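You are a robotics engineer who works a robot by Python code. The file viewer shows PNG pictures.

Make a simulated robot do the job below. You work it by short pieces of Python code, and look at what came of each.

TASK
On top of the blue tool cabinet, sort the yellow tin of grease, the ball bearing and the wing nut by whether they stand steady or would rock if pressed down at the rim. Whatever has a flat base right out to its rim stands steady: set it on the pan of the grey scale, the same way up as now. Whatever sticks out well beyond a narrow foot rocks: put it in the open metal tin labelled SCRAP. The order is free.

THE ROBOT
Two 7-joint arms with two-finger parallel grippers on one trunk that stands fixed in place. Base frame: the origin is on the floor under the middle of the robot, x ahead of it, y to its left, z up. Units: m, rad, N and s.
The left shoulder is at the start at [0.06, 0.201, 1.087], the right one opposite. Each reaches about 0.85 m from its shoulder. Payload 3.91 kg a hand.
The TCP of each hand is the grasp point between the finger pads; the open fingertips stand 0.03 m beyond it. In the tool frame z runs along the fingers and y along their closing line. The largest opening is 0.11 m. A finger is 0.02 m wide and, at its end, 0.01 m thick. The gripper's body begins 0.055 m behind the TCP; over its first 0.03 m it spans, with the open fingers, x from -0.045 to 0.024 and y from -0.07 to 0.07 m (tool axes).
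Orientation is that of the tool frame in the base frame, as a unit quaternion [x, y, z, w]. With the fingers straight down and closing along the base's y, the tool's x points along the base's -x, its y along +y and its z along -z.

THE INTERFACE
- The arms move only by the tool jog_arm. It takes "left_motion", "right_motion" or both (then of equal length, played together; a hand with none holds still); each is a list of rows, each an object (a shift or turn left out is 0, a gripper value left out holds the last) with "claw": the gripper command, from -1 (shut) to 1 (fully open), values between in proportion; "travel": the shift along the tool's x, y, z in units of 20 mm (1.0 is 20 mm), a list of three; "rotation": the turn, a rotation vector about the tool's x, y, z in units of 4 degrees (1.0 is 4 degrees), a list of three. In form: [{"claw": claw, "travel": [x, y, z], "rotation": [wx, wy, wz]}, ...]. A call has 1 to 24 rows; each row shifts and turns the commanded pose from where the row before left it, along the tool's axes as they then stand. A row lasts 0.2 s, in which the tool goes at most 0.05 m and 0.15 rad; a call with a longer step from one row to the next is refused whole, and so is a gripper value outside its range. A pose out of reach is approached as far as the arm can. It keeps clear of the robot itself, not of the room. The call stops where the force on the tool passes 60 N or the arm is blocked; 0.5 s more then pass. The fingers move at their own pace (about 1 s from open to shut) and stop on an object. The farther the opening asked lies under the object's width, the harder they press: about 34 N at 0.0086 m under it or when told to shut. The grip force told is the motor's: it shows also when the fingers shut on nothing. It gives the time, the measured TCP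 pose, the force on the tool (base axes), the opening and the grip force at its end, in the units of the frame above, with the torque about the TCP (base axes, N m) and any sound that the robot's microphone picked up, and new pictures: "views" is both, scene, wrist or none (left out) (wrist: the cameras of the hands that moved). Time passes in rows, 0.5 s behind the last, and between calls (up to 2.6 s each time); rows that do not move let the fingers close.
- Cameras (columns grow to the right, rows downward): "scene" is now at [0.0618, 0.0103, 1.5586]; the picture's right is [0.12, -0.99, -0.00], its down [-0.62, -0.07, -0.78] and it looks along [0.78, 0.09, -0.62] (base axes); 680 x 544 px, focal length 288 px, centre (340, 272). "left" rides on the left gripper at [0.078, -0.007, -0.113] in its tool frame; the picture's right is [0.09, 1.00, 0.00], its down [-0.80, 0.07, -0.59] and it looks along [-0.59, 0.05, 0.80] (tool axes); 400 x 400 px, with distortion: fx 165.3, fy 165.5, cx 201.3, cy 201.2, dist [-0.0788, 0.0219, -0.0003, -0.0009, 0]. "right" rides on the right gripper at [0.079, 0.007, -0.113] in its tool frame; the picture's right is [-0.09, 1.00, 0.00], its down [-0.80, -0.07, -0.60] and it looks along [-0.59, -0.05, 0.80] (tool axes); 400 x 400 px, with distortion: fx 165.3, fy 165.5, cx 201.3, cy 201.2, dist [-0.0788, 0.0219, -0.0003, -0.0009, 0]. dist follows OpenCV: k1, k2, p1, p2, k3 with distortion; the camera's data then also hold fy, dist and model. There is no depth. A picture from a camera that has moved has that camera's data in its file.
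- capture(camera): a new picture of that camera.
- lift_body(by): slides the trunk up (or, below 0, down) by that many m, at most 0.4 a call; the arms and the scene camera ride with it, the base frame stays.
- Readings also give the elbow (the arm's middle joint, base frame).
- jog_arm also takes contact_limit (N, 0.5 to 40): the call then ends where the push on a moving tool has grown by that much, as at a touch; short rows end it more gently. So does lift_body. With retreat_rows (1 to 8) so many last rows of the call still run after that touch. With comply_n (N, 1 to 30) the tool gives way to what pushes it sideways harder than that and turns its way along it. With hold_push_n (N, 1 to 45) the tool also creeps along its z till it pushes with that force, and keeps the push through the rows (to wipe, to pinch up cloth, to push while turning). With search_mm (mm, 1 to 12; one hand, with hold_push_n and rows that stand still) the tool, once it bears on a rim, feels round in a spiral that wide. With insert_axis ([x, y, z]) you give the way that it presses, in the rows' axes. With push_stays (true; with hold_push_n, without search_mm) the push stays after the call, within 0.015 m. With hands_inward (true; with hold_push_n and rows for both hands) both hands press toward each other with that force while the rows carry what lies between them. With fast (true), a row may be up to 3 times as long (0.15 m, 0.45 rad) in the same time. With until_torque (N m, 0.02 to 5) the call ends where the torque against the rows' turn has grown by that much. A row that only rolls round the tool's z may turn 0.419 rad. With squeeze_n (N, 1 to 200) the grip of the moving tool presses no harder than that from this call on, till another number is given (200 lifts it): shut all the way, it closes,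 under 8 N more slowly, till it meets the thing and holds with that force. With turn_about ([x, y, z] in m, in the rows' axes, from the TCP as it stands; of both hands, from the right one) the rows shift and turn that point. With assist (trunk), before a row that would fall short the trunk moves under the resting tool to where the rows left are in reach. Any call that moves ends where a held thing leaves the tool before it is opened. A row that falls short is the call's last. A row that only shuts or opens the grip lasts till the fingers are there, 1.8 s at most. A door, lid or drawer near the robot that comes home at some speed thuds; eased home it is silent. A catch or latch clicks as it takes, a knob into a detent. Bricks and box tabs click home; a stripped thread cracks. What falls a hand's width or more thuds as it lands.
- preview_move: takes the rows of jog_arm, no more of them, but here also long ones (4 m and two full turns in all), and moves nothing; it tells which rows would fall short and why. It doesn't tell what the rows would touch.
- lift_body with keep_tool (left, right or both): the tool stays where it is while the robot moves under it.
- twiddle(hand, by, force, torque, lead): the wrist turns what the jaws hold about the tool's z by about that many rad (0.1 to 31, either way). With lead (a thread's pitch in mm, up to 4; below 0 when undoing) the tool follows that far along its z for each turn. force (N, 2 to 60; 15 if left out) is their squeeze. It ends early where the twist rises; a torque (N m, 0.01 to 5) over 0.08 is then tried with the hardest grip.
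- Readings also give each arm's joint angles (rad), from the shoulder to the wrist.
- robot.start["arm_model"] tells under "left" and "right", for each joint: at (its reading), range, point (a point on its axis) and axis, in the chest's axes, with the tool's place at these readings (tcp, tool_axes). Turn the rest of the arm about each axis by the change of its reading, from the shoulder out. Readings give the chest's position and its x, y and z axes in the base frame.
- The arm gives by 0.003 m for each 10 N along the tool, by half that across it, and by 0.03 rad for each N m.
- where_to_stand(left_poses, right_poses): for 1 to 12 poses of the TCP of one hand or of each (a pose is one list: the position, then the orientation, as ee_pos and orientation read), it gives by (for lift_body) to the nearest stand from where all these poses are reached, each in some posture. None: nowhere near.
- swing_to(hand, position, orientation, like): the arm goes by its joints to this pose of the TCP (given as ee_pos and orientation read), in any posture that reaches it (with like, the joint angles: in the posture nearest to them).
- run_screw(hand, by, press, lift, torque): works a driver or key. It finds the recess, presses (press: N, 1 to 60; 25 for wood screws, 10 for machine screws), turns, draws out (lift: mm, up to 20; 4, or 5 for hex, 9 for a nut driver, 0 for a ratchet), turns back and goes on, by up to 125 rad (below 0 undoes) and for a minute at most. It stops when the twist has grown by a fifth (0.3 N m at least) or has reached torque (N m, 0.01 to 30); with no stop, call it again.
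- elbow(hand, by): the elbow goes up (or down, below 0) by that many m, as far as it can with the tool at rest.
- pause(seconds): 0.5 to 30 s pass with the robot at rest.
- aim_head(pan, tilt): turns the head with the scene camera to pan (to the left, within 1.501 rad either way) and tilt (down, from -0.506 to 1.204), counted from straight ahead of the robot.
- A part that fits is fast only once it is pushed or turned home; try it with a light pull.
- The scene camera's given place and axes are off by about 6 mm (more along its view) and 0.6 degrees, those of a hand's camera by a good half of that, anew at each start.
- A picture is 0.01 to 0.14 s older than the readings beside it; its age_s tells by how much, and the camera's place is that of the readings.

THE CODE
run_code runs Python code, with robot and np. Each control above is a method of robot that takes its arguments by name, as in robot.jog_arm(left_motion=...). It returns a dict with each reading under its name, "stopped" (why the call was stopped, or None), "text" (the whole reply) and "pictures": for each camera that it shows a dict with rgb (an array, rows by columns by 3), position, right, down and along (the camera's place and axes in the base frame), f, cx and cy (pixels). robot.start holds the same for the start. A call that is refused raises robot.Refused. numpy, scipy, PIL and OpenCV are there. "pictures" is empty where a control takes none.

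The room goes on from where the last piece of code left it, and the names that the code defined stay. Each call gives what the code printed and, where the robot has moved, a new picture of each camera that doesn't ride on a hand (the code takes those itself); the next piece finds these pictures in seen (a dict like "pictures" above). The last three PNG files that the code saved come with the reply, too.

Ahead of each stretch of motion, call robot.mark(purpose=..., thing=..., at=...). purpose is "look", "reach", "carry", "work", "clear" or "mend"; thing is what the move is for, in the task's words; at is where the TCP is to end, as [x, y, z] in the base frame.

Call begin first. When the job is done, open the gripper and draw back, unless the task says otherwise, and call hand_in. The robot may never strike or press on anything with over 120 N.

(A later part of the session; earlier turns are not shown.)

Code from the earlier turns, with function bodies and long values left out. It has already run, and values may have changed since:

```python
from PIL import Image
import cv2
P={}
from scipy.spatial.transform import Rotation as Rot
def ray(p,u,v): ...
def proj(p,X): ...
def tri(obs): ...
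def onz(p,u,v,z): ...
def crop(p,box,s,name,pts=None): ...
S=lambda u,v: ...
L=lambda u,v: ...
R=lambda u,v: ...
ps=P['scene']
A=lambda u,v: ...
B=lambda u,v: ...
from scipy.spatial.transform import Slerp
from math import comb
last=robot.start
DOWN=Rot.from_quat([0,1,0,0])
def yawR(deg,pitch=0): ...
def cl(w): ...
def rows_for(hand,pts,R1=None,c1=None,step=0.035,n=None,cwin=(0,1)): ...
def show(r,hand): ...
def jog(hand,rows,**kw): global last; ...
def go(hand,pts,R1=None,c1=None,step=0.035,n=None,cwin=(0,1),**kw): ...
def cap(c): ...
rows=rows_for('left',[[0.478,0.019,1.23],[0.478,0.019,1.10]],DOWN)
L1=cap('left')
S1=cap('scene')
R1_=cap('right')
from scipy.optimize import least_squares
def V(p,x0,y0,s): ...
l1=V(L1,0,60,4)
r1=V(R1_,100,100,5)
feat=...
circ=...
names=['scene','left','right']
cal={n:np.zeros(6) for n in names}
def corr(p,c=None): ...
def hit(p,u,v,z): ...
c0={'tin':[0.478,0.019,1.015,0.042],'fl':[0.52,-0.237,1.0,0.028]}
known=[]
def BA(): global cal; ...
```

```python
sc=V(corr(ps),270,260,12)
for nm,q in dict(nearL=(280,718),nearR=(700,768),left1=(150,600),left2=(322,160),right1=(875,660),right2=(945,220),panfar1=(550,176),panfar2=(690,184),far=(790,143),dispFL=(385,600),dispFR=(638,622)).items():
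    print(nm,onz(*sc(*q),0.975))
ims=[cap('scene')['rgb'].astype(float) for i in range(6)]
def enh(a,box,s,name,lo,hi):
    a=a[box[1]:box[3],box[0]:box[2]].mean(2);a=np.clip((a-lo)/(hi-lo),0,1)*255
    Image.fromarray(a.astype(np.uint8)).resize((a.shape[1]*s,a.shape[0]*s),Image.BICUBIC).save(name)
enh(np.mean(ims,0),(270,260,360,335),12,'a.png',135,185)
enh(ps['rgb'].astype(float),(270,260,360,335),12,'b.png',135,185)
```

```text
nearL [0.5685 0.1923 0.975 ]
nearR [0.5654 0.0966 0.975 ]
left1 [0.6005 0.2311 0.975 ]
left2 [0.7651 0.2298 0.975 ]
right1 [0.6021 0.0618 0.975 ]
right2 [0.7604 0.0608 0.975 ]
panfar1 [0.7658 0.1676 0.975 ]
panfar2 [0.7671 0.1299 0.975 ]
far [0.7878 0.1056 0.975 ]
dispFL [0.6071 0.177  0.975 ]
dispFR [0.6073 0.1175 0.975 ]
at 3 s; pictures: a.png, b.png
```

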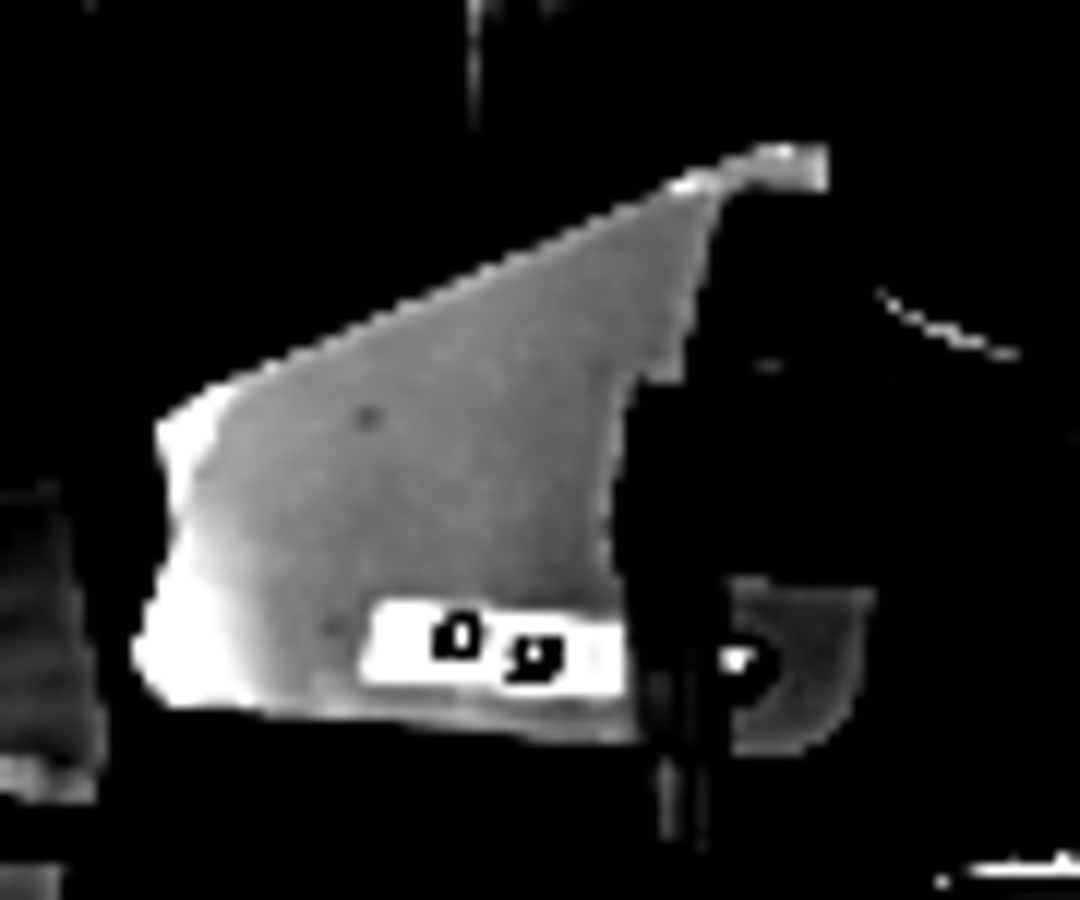

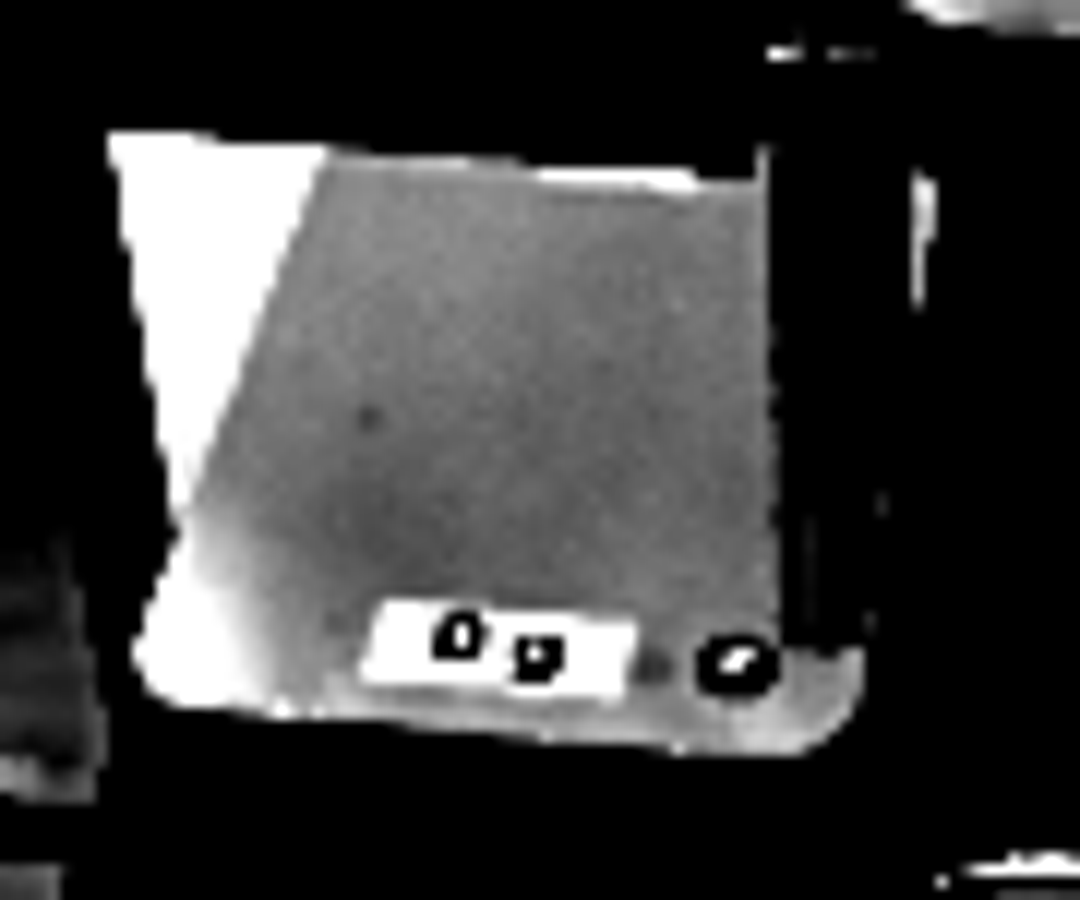

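```python
Rt=yawR(0,-20)
print(robot.where_to_stand(left_poses=[[0.486,0.0135,0.996]+Rt.as_quat().tolist(),[0.71,0.17,1.06]+Rt.as_quat().tolist(),[0.71,0.17,1.01]+Rt.as_quat().tolist()])['text'])
print(robot.where_to_stand(right_poses=[[0.66,-0.12,0.99]+yawR(10,-22).as_quat().tolist(),[0.65,0.10,1.04]+yawR(35,-22).as_quat().tolist()])['text'])
pv=robot.preview_move(left_motion=rows_for('left',[[0.71,0.17,1.06]],Rt))['text'];print(pv)
rows=rows_for('left',[[0.475,0.0135,1.07],[0.48,0.0135,1.03],[0.486,0.0135,0.996]],Rt,step=0.02)
pv2=robot.preview_move(left_motion=rows)['text'];print(pv2)
if 'every row' in pv and 'every row' in pv2:
    robot.mark(purpose='reach',thing='yellow tin of grease',at=[0.486,0.0135,0.996])
    jog('left',rows)
    L2=cap('left');L2['name']='left';S2=cap('scene');S2['name']='scene'
    crop(L2,(0,60,400,260),4,'a.png');crop(S2,(300,280,420,390),8,'b.png')
```

```text
by: 0.0
by: None
every row is in reach
every row is in reach
stopped None t 5.0 {'ee_pos': [0.4817, 0.0125, 1.0253], 'orientation': [-0.002, 0.981, -0.045, 0.191], 'force': [-11.2, 11.1, 56.1], 'opening': 0.1093, 'grasp_force': 0.1, 'elbow': [0.197, 0.1691, 1.3938]}
at 5 s; pictures: scene, a.png, b.png
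```

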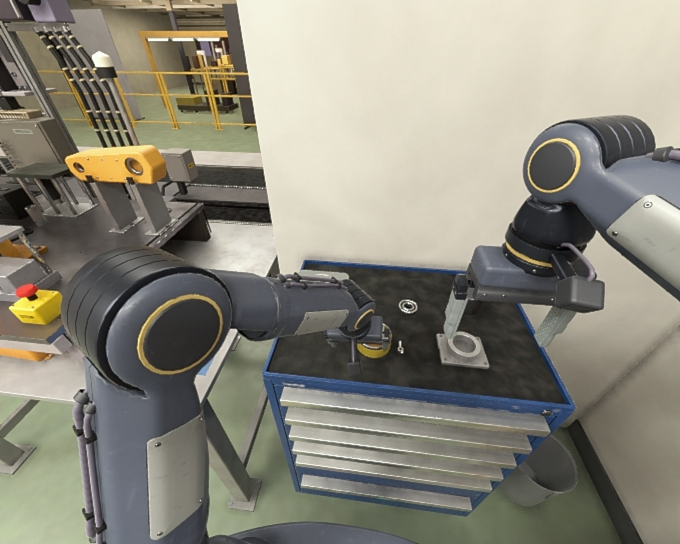

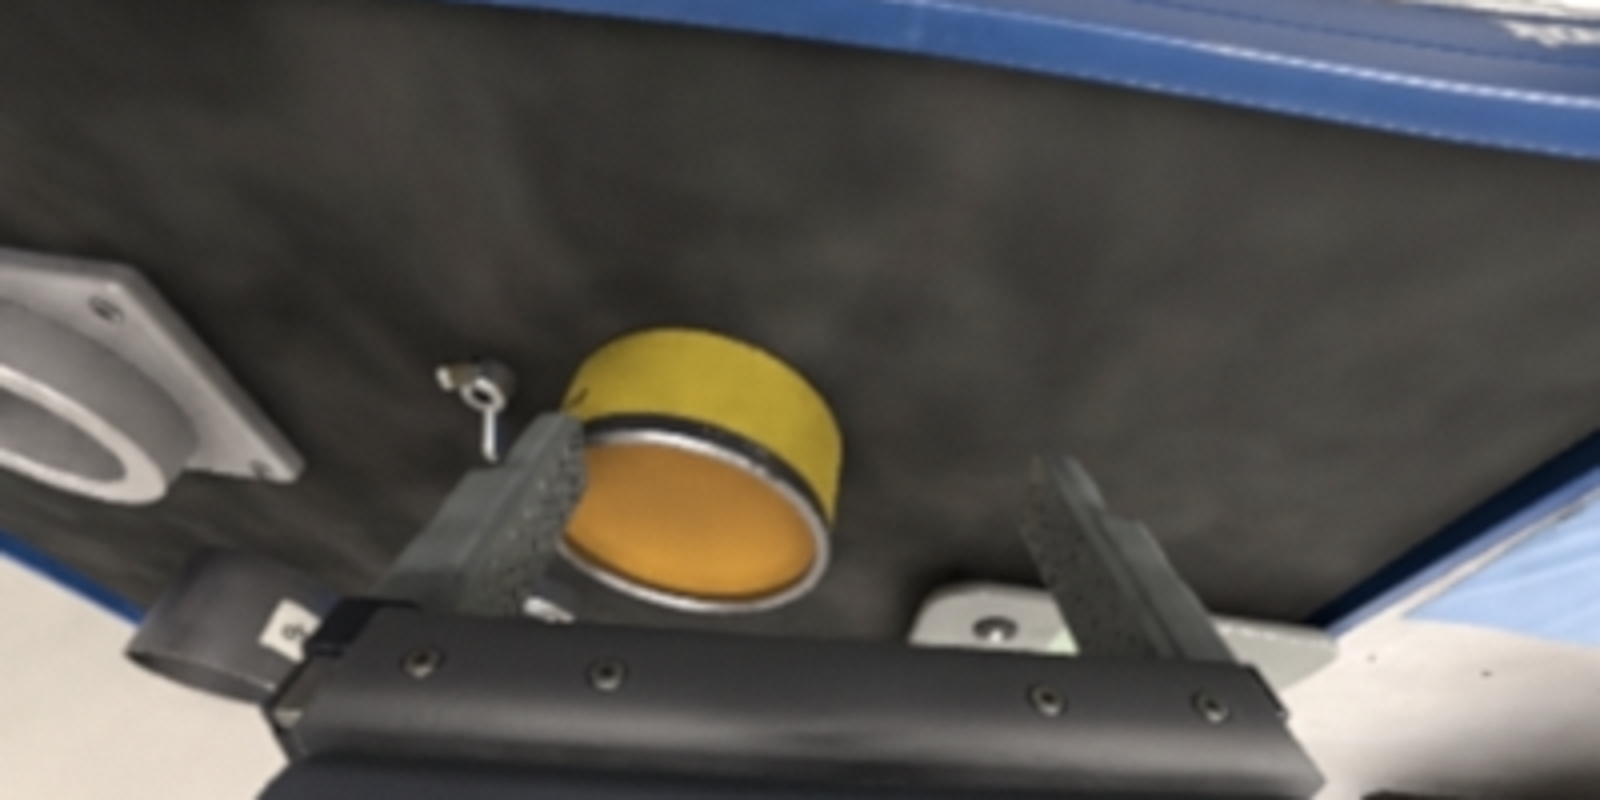

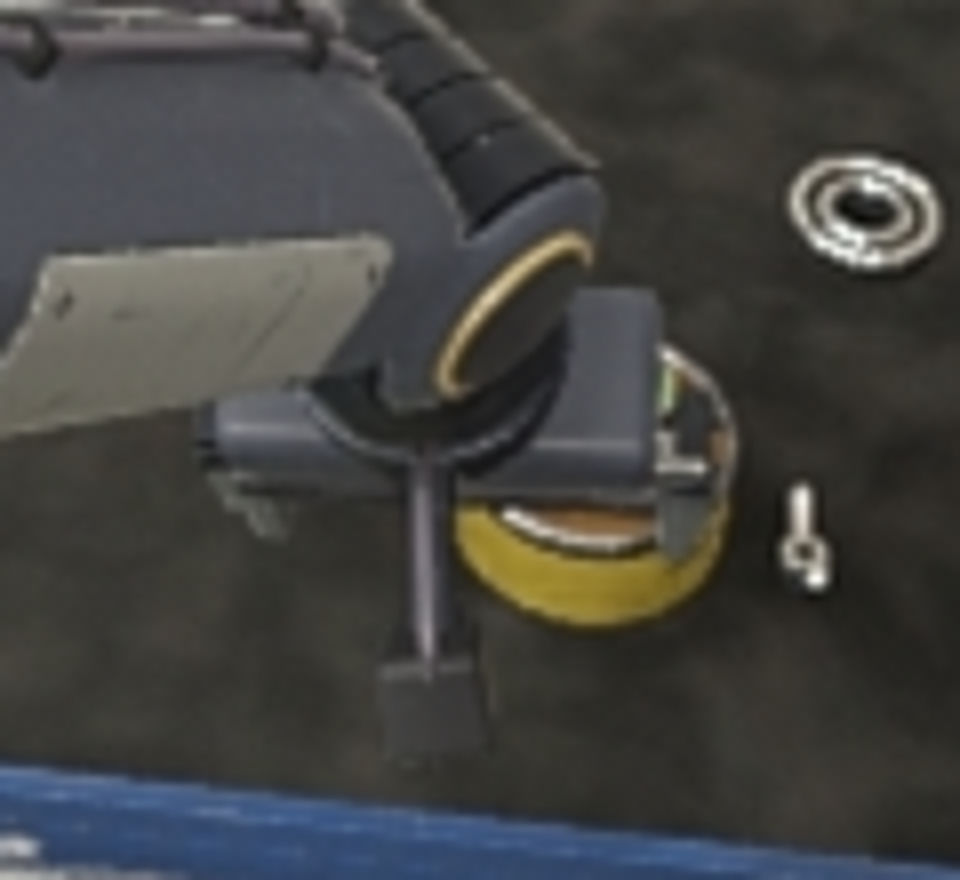

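```python
print(last['text'])
hitstate=last
robot.mark(purpose='mend',thing='yellow tin of grease',at=[0.484,0.013,1.06])
up=Rt.inv().apply([0,0,1.0])
jog('left',[{'travel':(up*d/0.02).tolist()} for d in (0.012,0.015,0.015,0.012,0.006)])
print(last['text'])
def capn(c):
    p=cap(c);p['name']=c;return p
L3=capn('left');S3=capn('scene');R3=capn('right')
crop(L3,(0,60,400,260),4,'a.png');crop(S3,(300,280,420,390),8,'b.png');crop(R3,(100,100,400,260),5,'c.png')
```

```text
time: 5.0
left_ee_pos: [0.4817, 0.0125, 1.0253]
left_orientation: [-0.002, 0.981, -0.045, 0.191]
left_force: [-11.2, 11.1, 56.1]
left_ft_torque: [-2.95, -0.17, -0.58]
left_opening: 0.1093
left_grasp_force: 0.1
left_joint angles: [-0.778, 0.606, -0.333, 1.785, -0.386, 0.59, 0.759]
left_elbow: [0.197, 0.1691, 1.3938]
right_ee_pos: [0.3296, -0.172, 1.2808]
right_orientation: [0.0, 1.0, 0.0, 0.0]
right_force: [0.4, -0.2, -0.4]
right_ft_torque: [-0.03, -0.01, -0.05]
right_opening: 0.1098
right_grasp_force: 0.0
right_joint angles: [-0.51, 0.019, 0.023, 1.473, -0.309, 1.82, 0.482]
right_elbow: [0.0655, -0.3158, 1.4061]
left joints allow a turn about the tool's z of: [4.363, -3.316]
trunk travel left (down, up): [-0.531, 0.059]
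chest position: [-0.0039, 0.0003, 1.0875]
chest axes: [[1.0, 0.0005, 0.003], [-0.0005, 1.0, -0.001], [-0.003, 0.001, 1.0]]
head pan, tilt: [0.119, 0.668]
stopped None t 6.9 {'ee_pos': [0.4863, 0.0133, 1.0549], 'orientation': [-0.001, 0.985, 0.002, 0.174], 'force': [0.6, 0.1, 0.8], 'opening': 0.11, 'grasp_force': 0.1, 'elbow': [0.1866, 0.1649, 1.3975]}
time: 6.9
left_ee_pos: [0.4863, 0.0133, 1.0549]
left_orientation: [-0.001, 0.985, 0.002, 0.174]
left_force: [0.6, 0.1, 0.8]
left_ft_torque: [-0.02, 0.02, 0.03]
left_opening: 0.11
left_grasp_force: 0.1
left_joint angles: [-0.834, 0.595, -0.353, 1.684, -0.398, 0.798, 0.756]
left_elbow: [0.1866, 0.1649, 1.3975]
right_ee_pos: [0.3353, -0.1738, 1.2785]
right_orientation: [0.0, 1.0, -0.001, -0.001]
right_force: [0.3, 0.0, -0.7]
right_ft_torque: [0.01, -0.02, -0.02]
right_opening: 0.1098
right_grasp_force: 0.0
right_joint angles: [-0.511, 0.019, 0.024, 1.468, -0.311, 1.827, 0.483]
right_elbow: [0.0655, -0.3158, 1.4061]
left joints allow a turn about the tool's z of: [4.189, -3.316]
trunk travel left (down, up): [-0.531, 0.059]
chest position: [0.0014, -0.0019, 1.0858]
chest axes: [[1.0, 0.0, -0.0014], [0.0, 1.0, 0.0005], [0.0014, -0.0005, 1.0]]
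head pan, tilt: [0.119, 0.668]
at 7 s; pictures: scene, a.png, b.png, c.png
```

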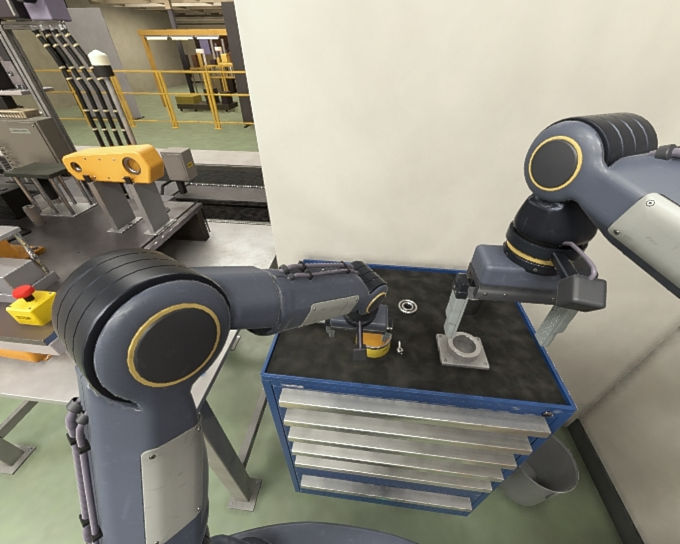

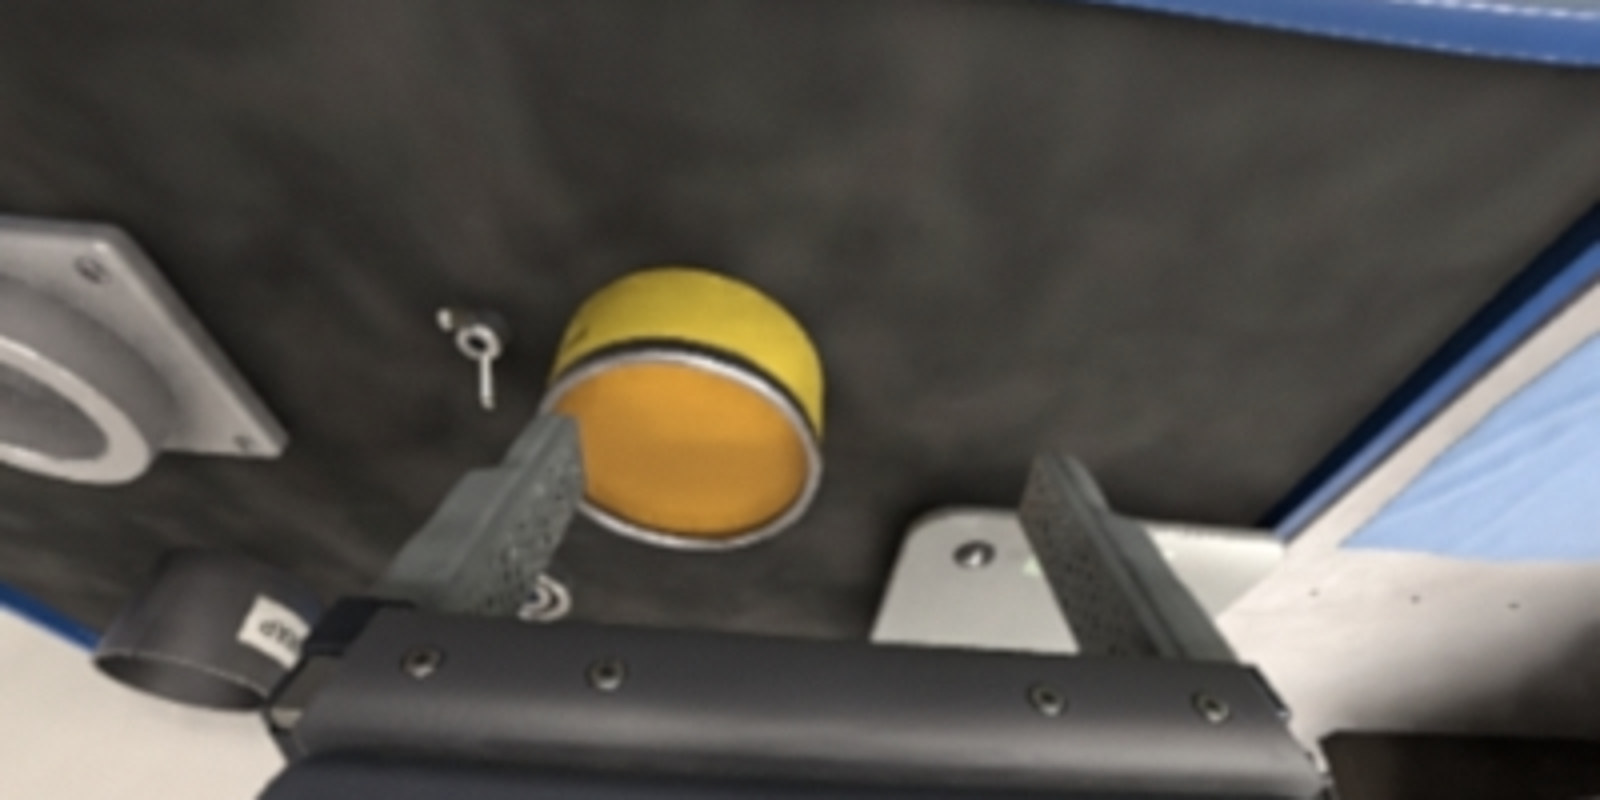

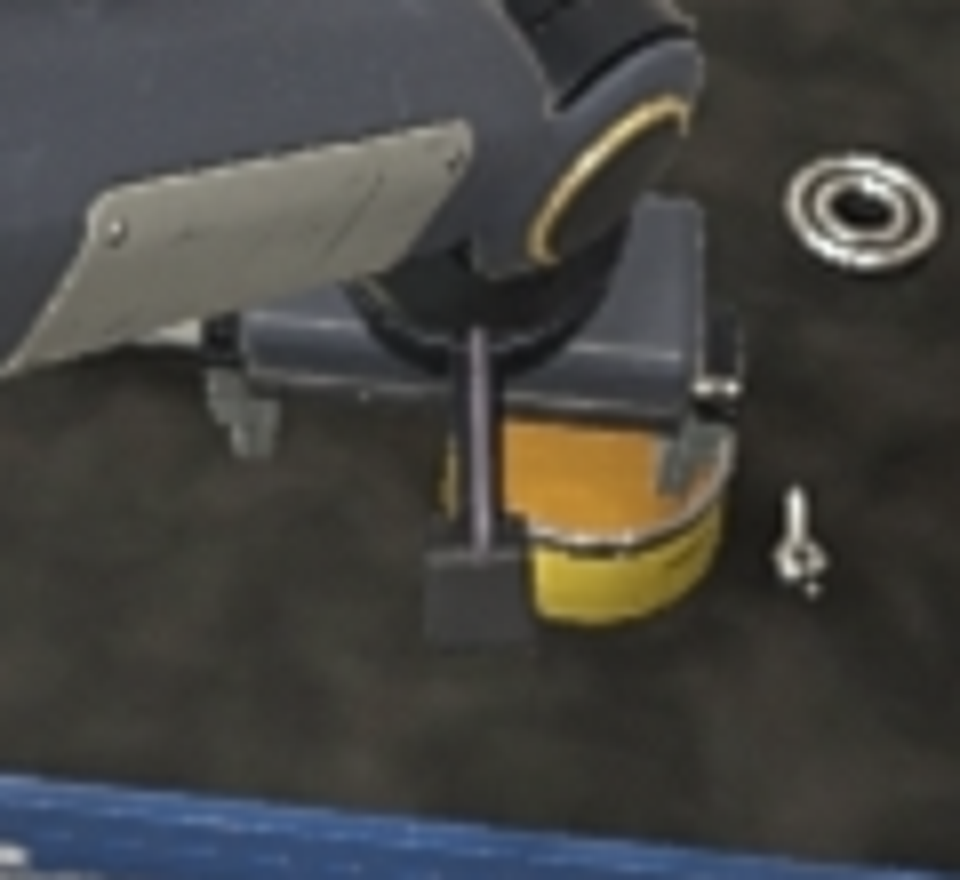

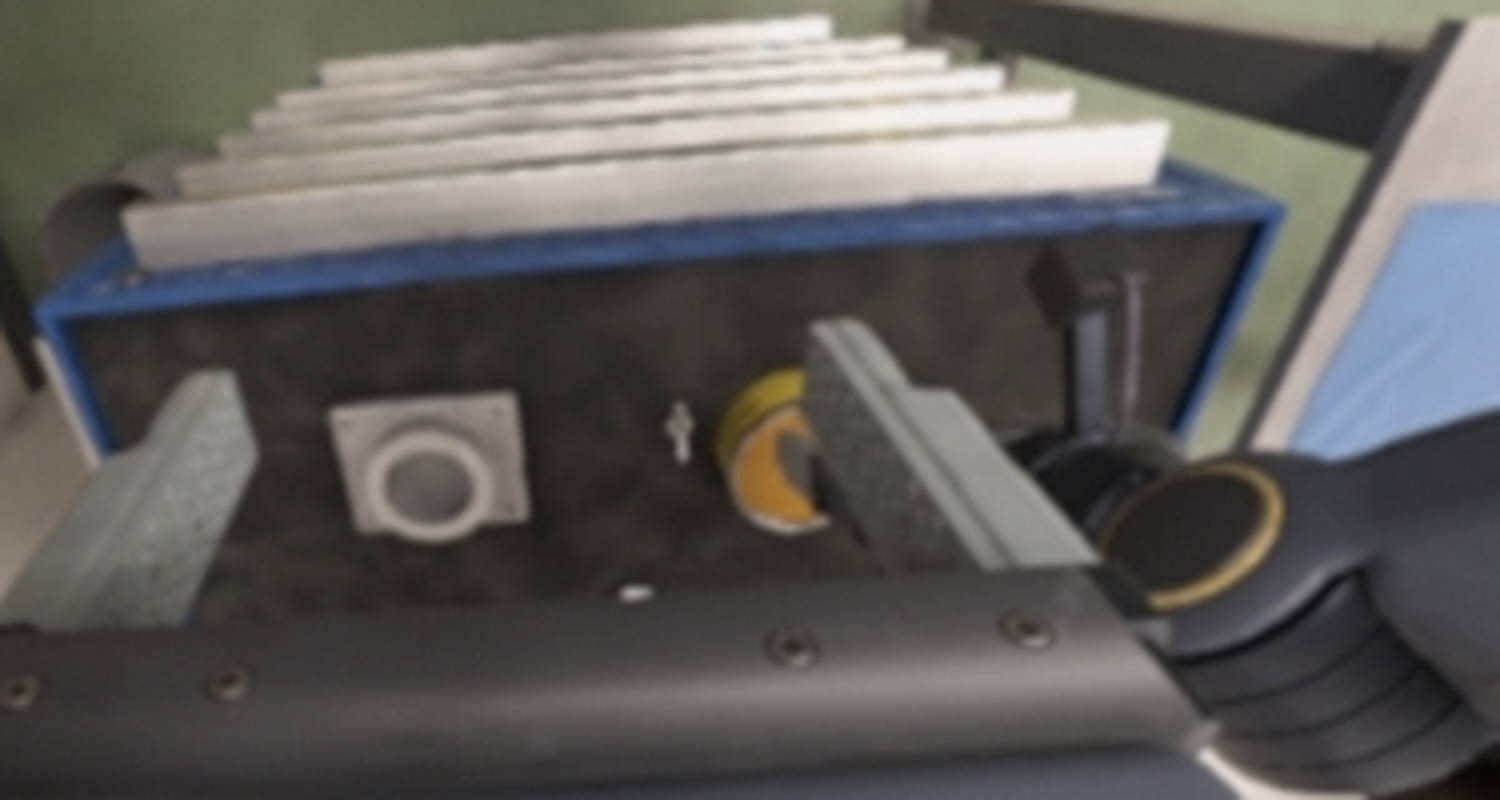

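```python
l3=V(L3,0,60,4);s3=V(S3,300,280,8);r3=V(R3,100,100,5)
feat['button'].append(l3(972,555));feat['nut'].append(l3(478,341));feat['hNL'].append(l3(92,270));feat['hFL'].append(l3(242,444))
circ['tin2']=[l3(822,465),l3(705,550),l3(655,346),l3(545,404),l3(600,524),l3(770,382),l3(790,527),s3(737,450),s3(600,548),s3(690,520),r3(729,478),r3(790,534)]
c0['tin2']=[0.525,-0.025,0.995,0.0445]
BA()
for z in (0.95,0.955,0.96,0.965): print(z,onz(corr(S3),*s3(595,626)[1:],z),onz(corr(L3),*l3(680,267)[1:],z))
L3b=capn('left');print(np.abs(L3b['rgb'].astype(float)-L3['rgb']).mean())
Rm=Rot.from_quat(last['left_orientation']);pm=np.array(last['left_ee_pos'])
tips=np.array([pm+Rm.apply([a,b,0.03]) for a in(-.01,.01) for b in(-.055,.055)])
crop(corr(L3b),(100,110,300,220),8,'a.png',tips)
```

```text
rms 0.6039601686068592 {'scene': array([ 0.0032,  0.0006, -0.0003, -0.0024,  0.003 , -0.003 ]), 'left': array([ 0.0014,  0.0024, -0.0013,  0.0008,  0.0004,  0.0007]), 'right': array([-0.0005, -0.0003, -0.0016,  0.0014, -0.0024,  0.0009])}
button [0.5977 0.0925 0.9766] [0.0031 0.0023 0.003 ]
nut [ 0.5112 -0.09    0.9703] [0.002  0.002  0.0024]
hNL [ 0.4918 -0.1946  0.9737] [0.0017 0.0023 0.0021]
hFL [ 0.5614 -0.1941  0.9749] [0.002  0.0024 0.0022]
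hNR [ 0.4929 -0.2861  0.9732] [0.0019 0.0026 0.0022]
cFL [0.4042 0.2256 0.973 ] [0.002  0.0026 0.0024]
cFR [ 0.4059 -0.4423  0.9727] [0.0054 0.0079 0.0107]
dispNR [0.5865 0.1177 0.9735] [0.0041 0.0025 0.0048]
tin [0.4899 0.0136 0.9962 0.0446] [0.0021 0.0019 0.0028 0.0006]
fl [ 0.526  -0.2384  0.9958  0.026 ] [0.0022 0.0027 0.0025 0.0005]
tin2 [ 0.529  -0.023   1.0008  0.0445] [0.0035 0.0019 0.0032 0.0009]
0.95 [ 0.4931 -0.029   0.95  ] [ 0.4935 -0.028   0.95  ]
0.955 [ 0.4895 -0.0287  0.955 ] [ 0.4903 -0.0271  0.955 ]
0.96 [ 0.486  -0.0284  0.96  ] [ 0.4871 -0.0261  0.96  ]
0.965 [ 0.4824 -0.0281  0.965 ] [ 0.4839 -0.0252  0.965 ]
8.290816666666666
at 7 s; pictures: a.png
```

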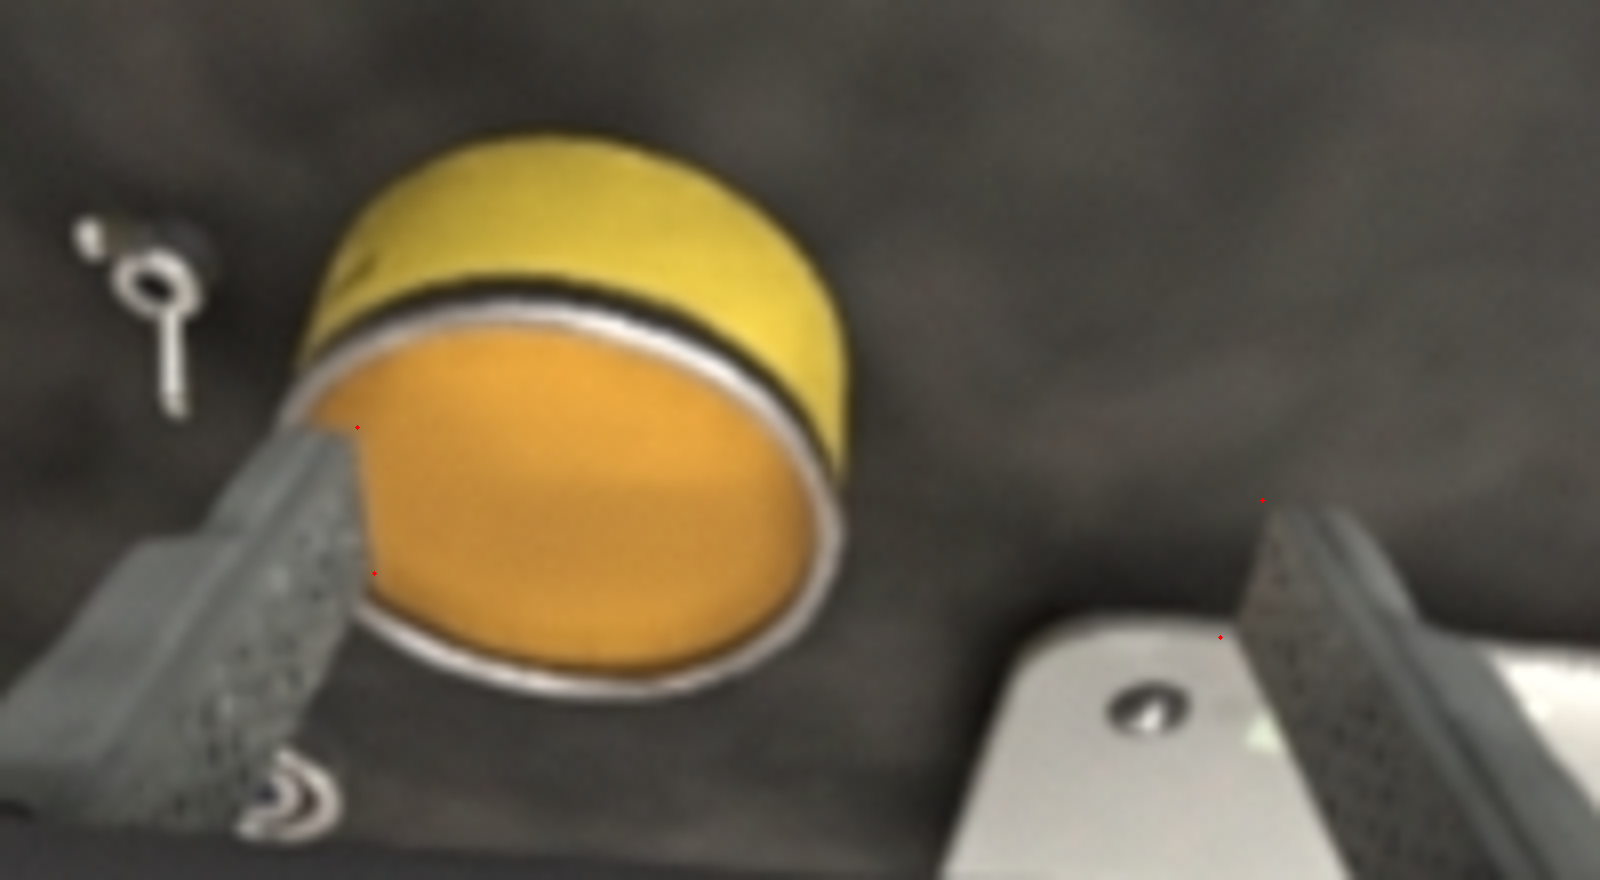

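```python
Rt=yawR(25,-20)
tin=np.array([0.530,-0.0235]);g=tin-0.004*np.array([np.cos(np.radians(25)),np.sin(np.radians(25))])
rows=rows_for('left',[[g[0],g[1],1.062],[g[0],g[1],1.045]],Rt,step=0.02)
print(robot.preview_move(left_motion=rows)['text'])
robot.mark(purpose='reach',thing='yellow tin of grease',at=[g[0],g[1],0.999])
jog('left',rows)
L4=capn('left');S4=capn('scene')
def ring(c,r,z,n=36):
    a=np.linspace(0,2*np.pi,n,endpoint=False);return np.stack([c[0]+r*np.cos(a),c[1]+r*np.sin(a),np.full(n,z)],1)
def tips_at(p,Rm,w): return np.array([np.array(p)+Rm.apply([a,s*(w/2+b),0.03]) for a in(-.01,.01) for b in(0,.01) for s in(-1,1)])
crop(corr(L4),(100,100,300,220),8,'a.png',np.r_[ring(tin,0.0445,0.999),tips_at([g[0],g[1],0.999],Rt,0.11)])
```

```text
every row is in reach
stopped None t 8.3 {'ee_pos': [0.5261, -0.0247, 1.0457], 'orientation': [-0.213, 0.962, 0.037, 0.169], 'force': [0.0, -0.1, -0.8], 'opening': 0.11, 'grasp_force': 0.0, 'elbow': [0.2138, 0.0926, 1.3683]}
at 8 s; pictures: scene, a.png
```

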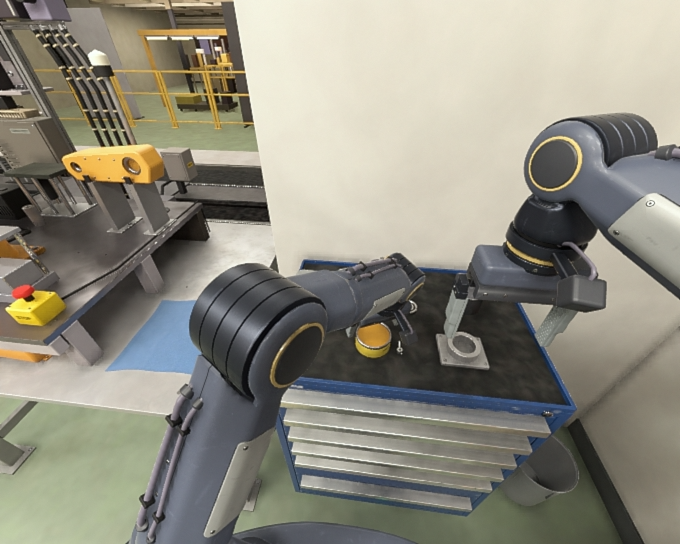

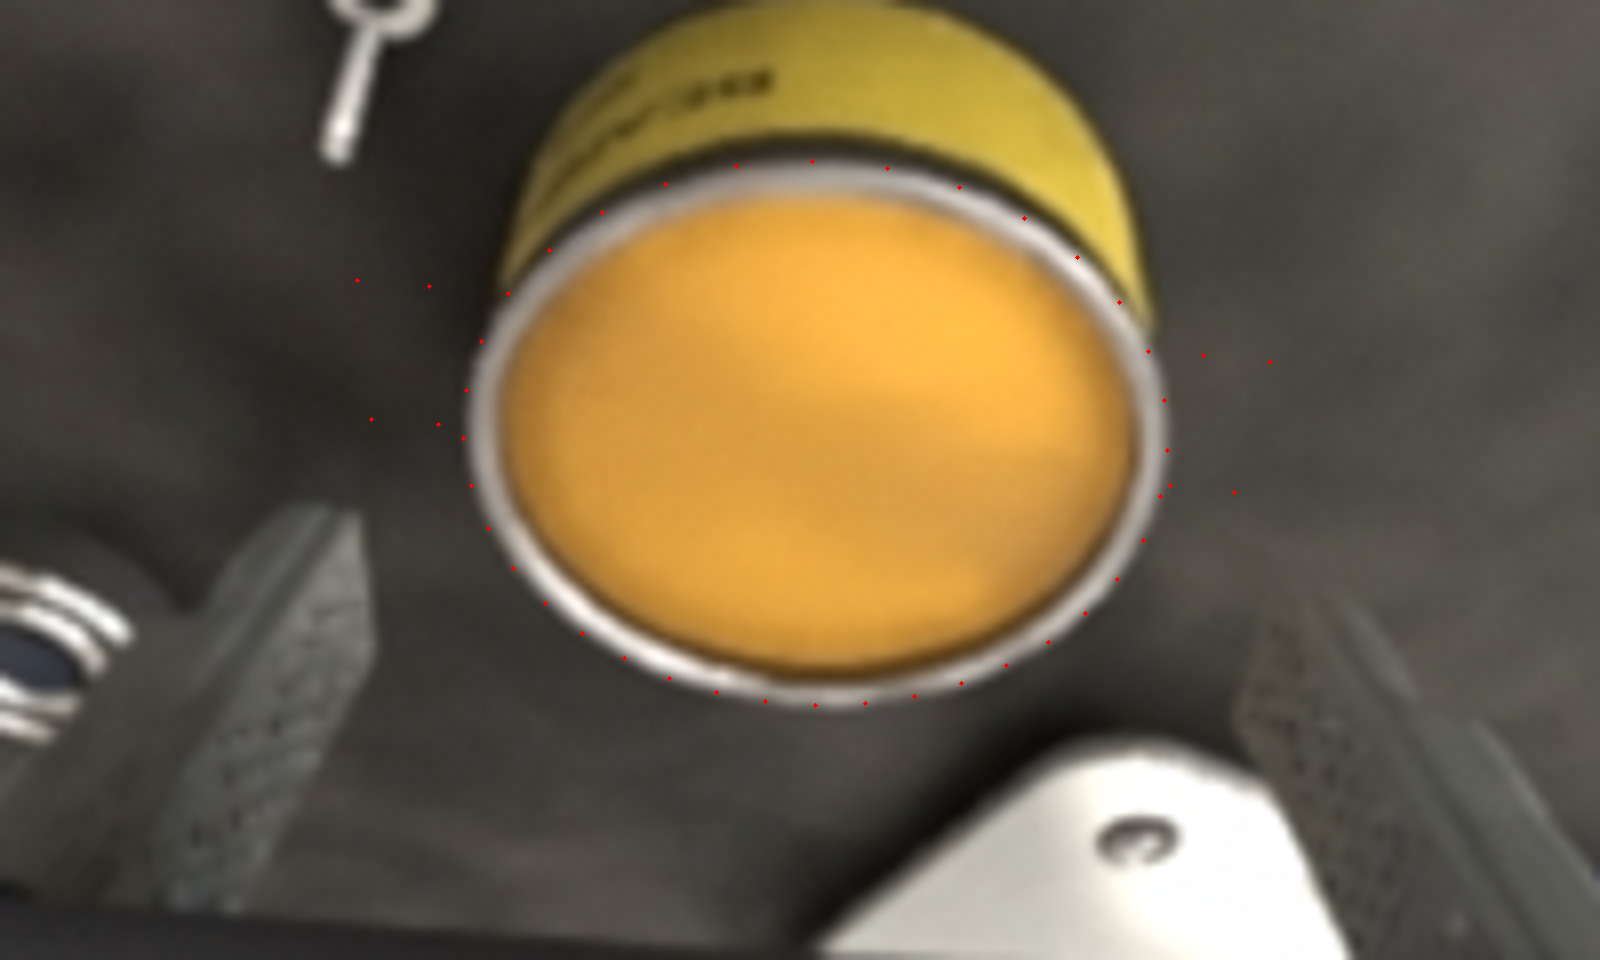

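```python
robot.mark(purpose='reach',thing='yellow tin of grease',at=[g[0],g[1],0.998])
r=go('left',[[g[0],g[1],0.998]],Rt,step=0.015,contact_limit=6)
L5=capn('left')
def orange_c(p,z):
    a=p['rgb'].astype(int);h=cv2.cvtColor(p['rgb'],cv2.COLOR_RGB2HSV)
    m=((h[...,0]>10)&(h[...,0]<22)&(h[...,1]>130)&(h[...,2]>90)).astype(np.uint8);m[240:]=0
    n,lab,st,ce=cv2.connectedComponentsWithStats(m);i=1+np.argmax(st[1:,4]);return onz(corr(p),*ce[i],z)
oc=orange_c(L5,0.996);print(oc,orange_c(L4,0.996))
if r['stopped'] is None and np.linalg.norm(oc[:2]-tin)<0.02:
    jog('left',[{'claw':-1}],squeeze_n=20)
L6=capn('left');crop(L6,(0,60,400,260),4,'a.png')
```

```text
stopped None t 11.2 {'ee_pos': [0.5275, -0.0248, 0.9987], 'orientation': [-0.211, 0.962, 0.037, 0.168], 'force': [0.1, 0.5, 0.8], 'opening': 0.11, 'grasp_force': 0.1, 'elbow': [0.225, 0.0803, 1.3525]}
[ 0.5285 -0.0292  0.996 ] [ 0.5244 -0.0261  0.996 ]
stopped None t 12.8 {'ee_pos': [0.5269, -0.0258, 0.9972], 'orientation': [-0.215, 0.961, 0.039, 0.171], 'force': [0.0, 0.2, 2.2], 'opening': 0.0856, 'grasp_force': 19.0, 'elbow': [0.2277, 0.0758, 1.3526]}
  > left_mean force: [-0.02, -0.11, 0.43]
  > right_mean force: [-0.03, -0.12, -0.03]
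at 13 s; pictures: scene, a.png
```

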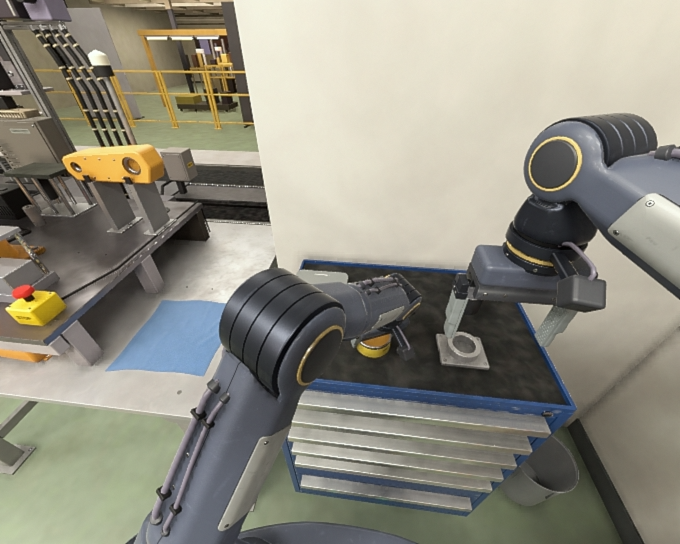

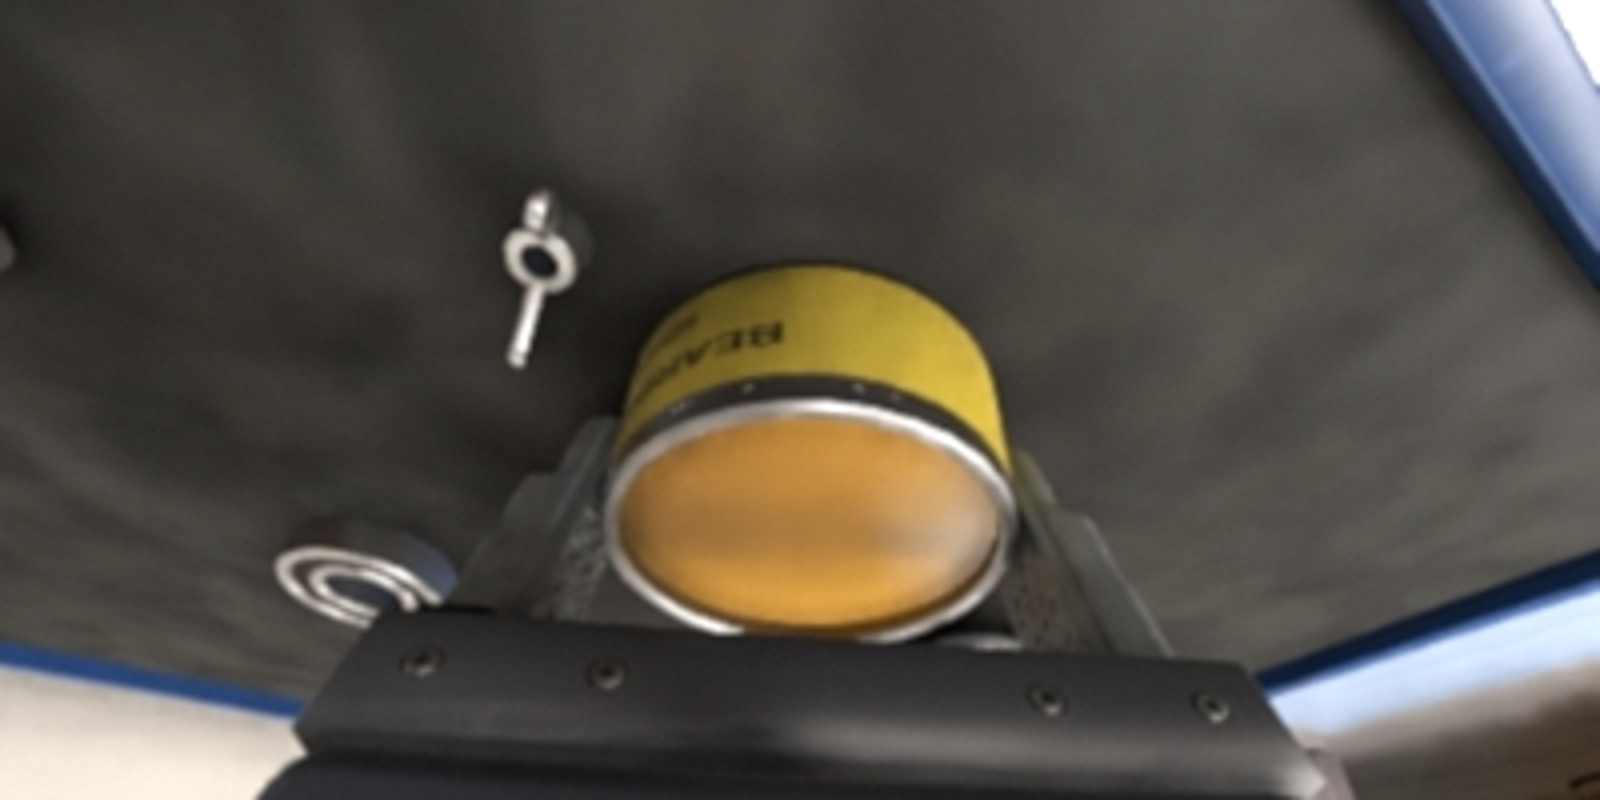

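```python
S6=capn('scene')
crop(S6,(280,250,370,305),14,'a.png');crop(L6,(110,95,170,160),14,'b.png');crop(L4,(20,60,220,220),6,'c.png')
grasp_tin=(np.array(last['left_ee_pos']),Rot.from_quat(last['left_orientation']))
```

```text
at 13 s; pictures: a.png, b.png, c.png
```

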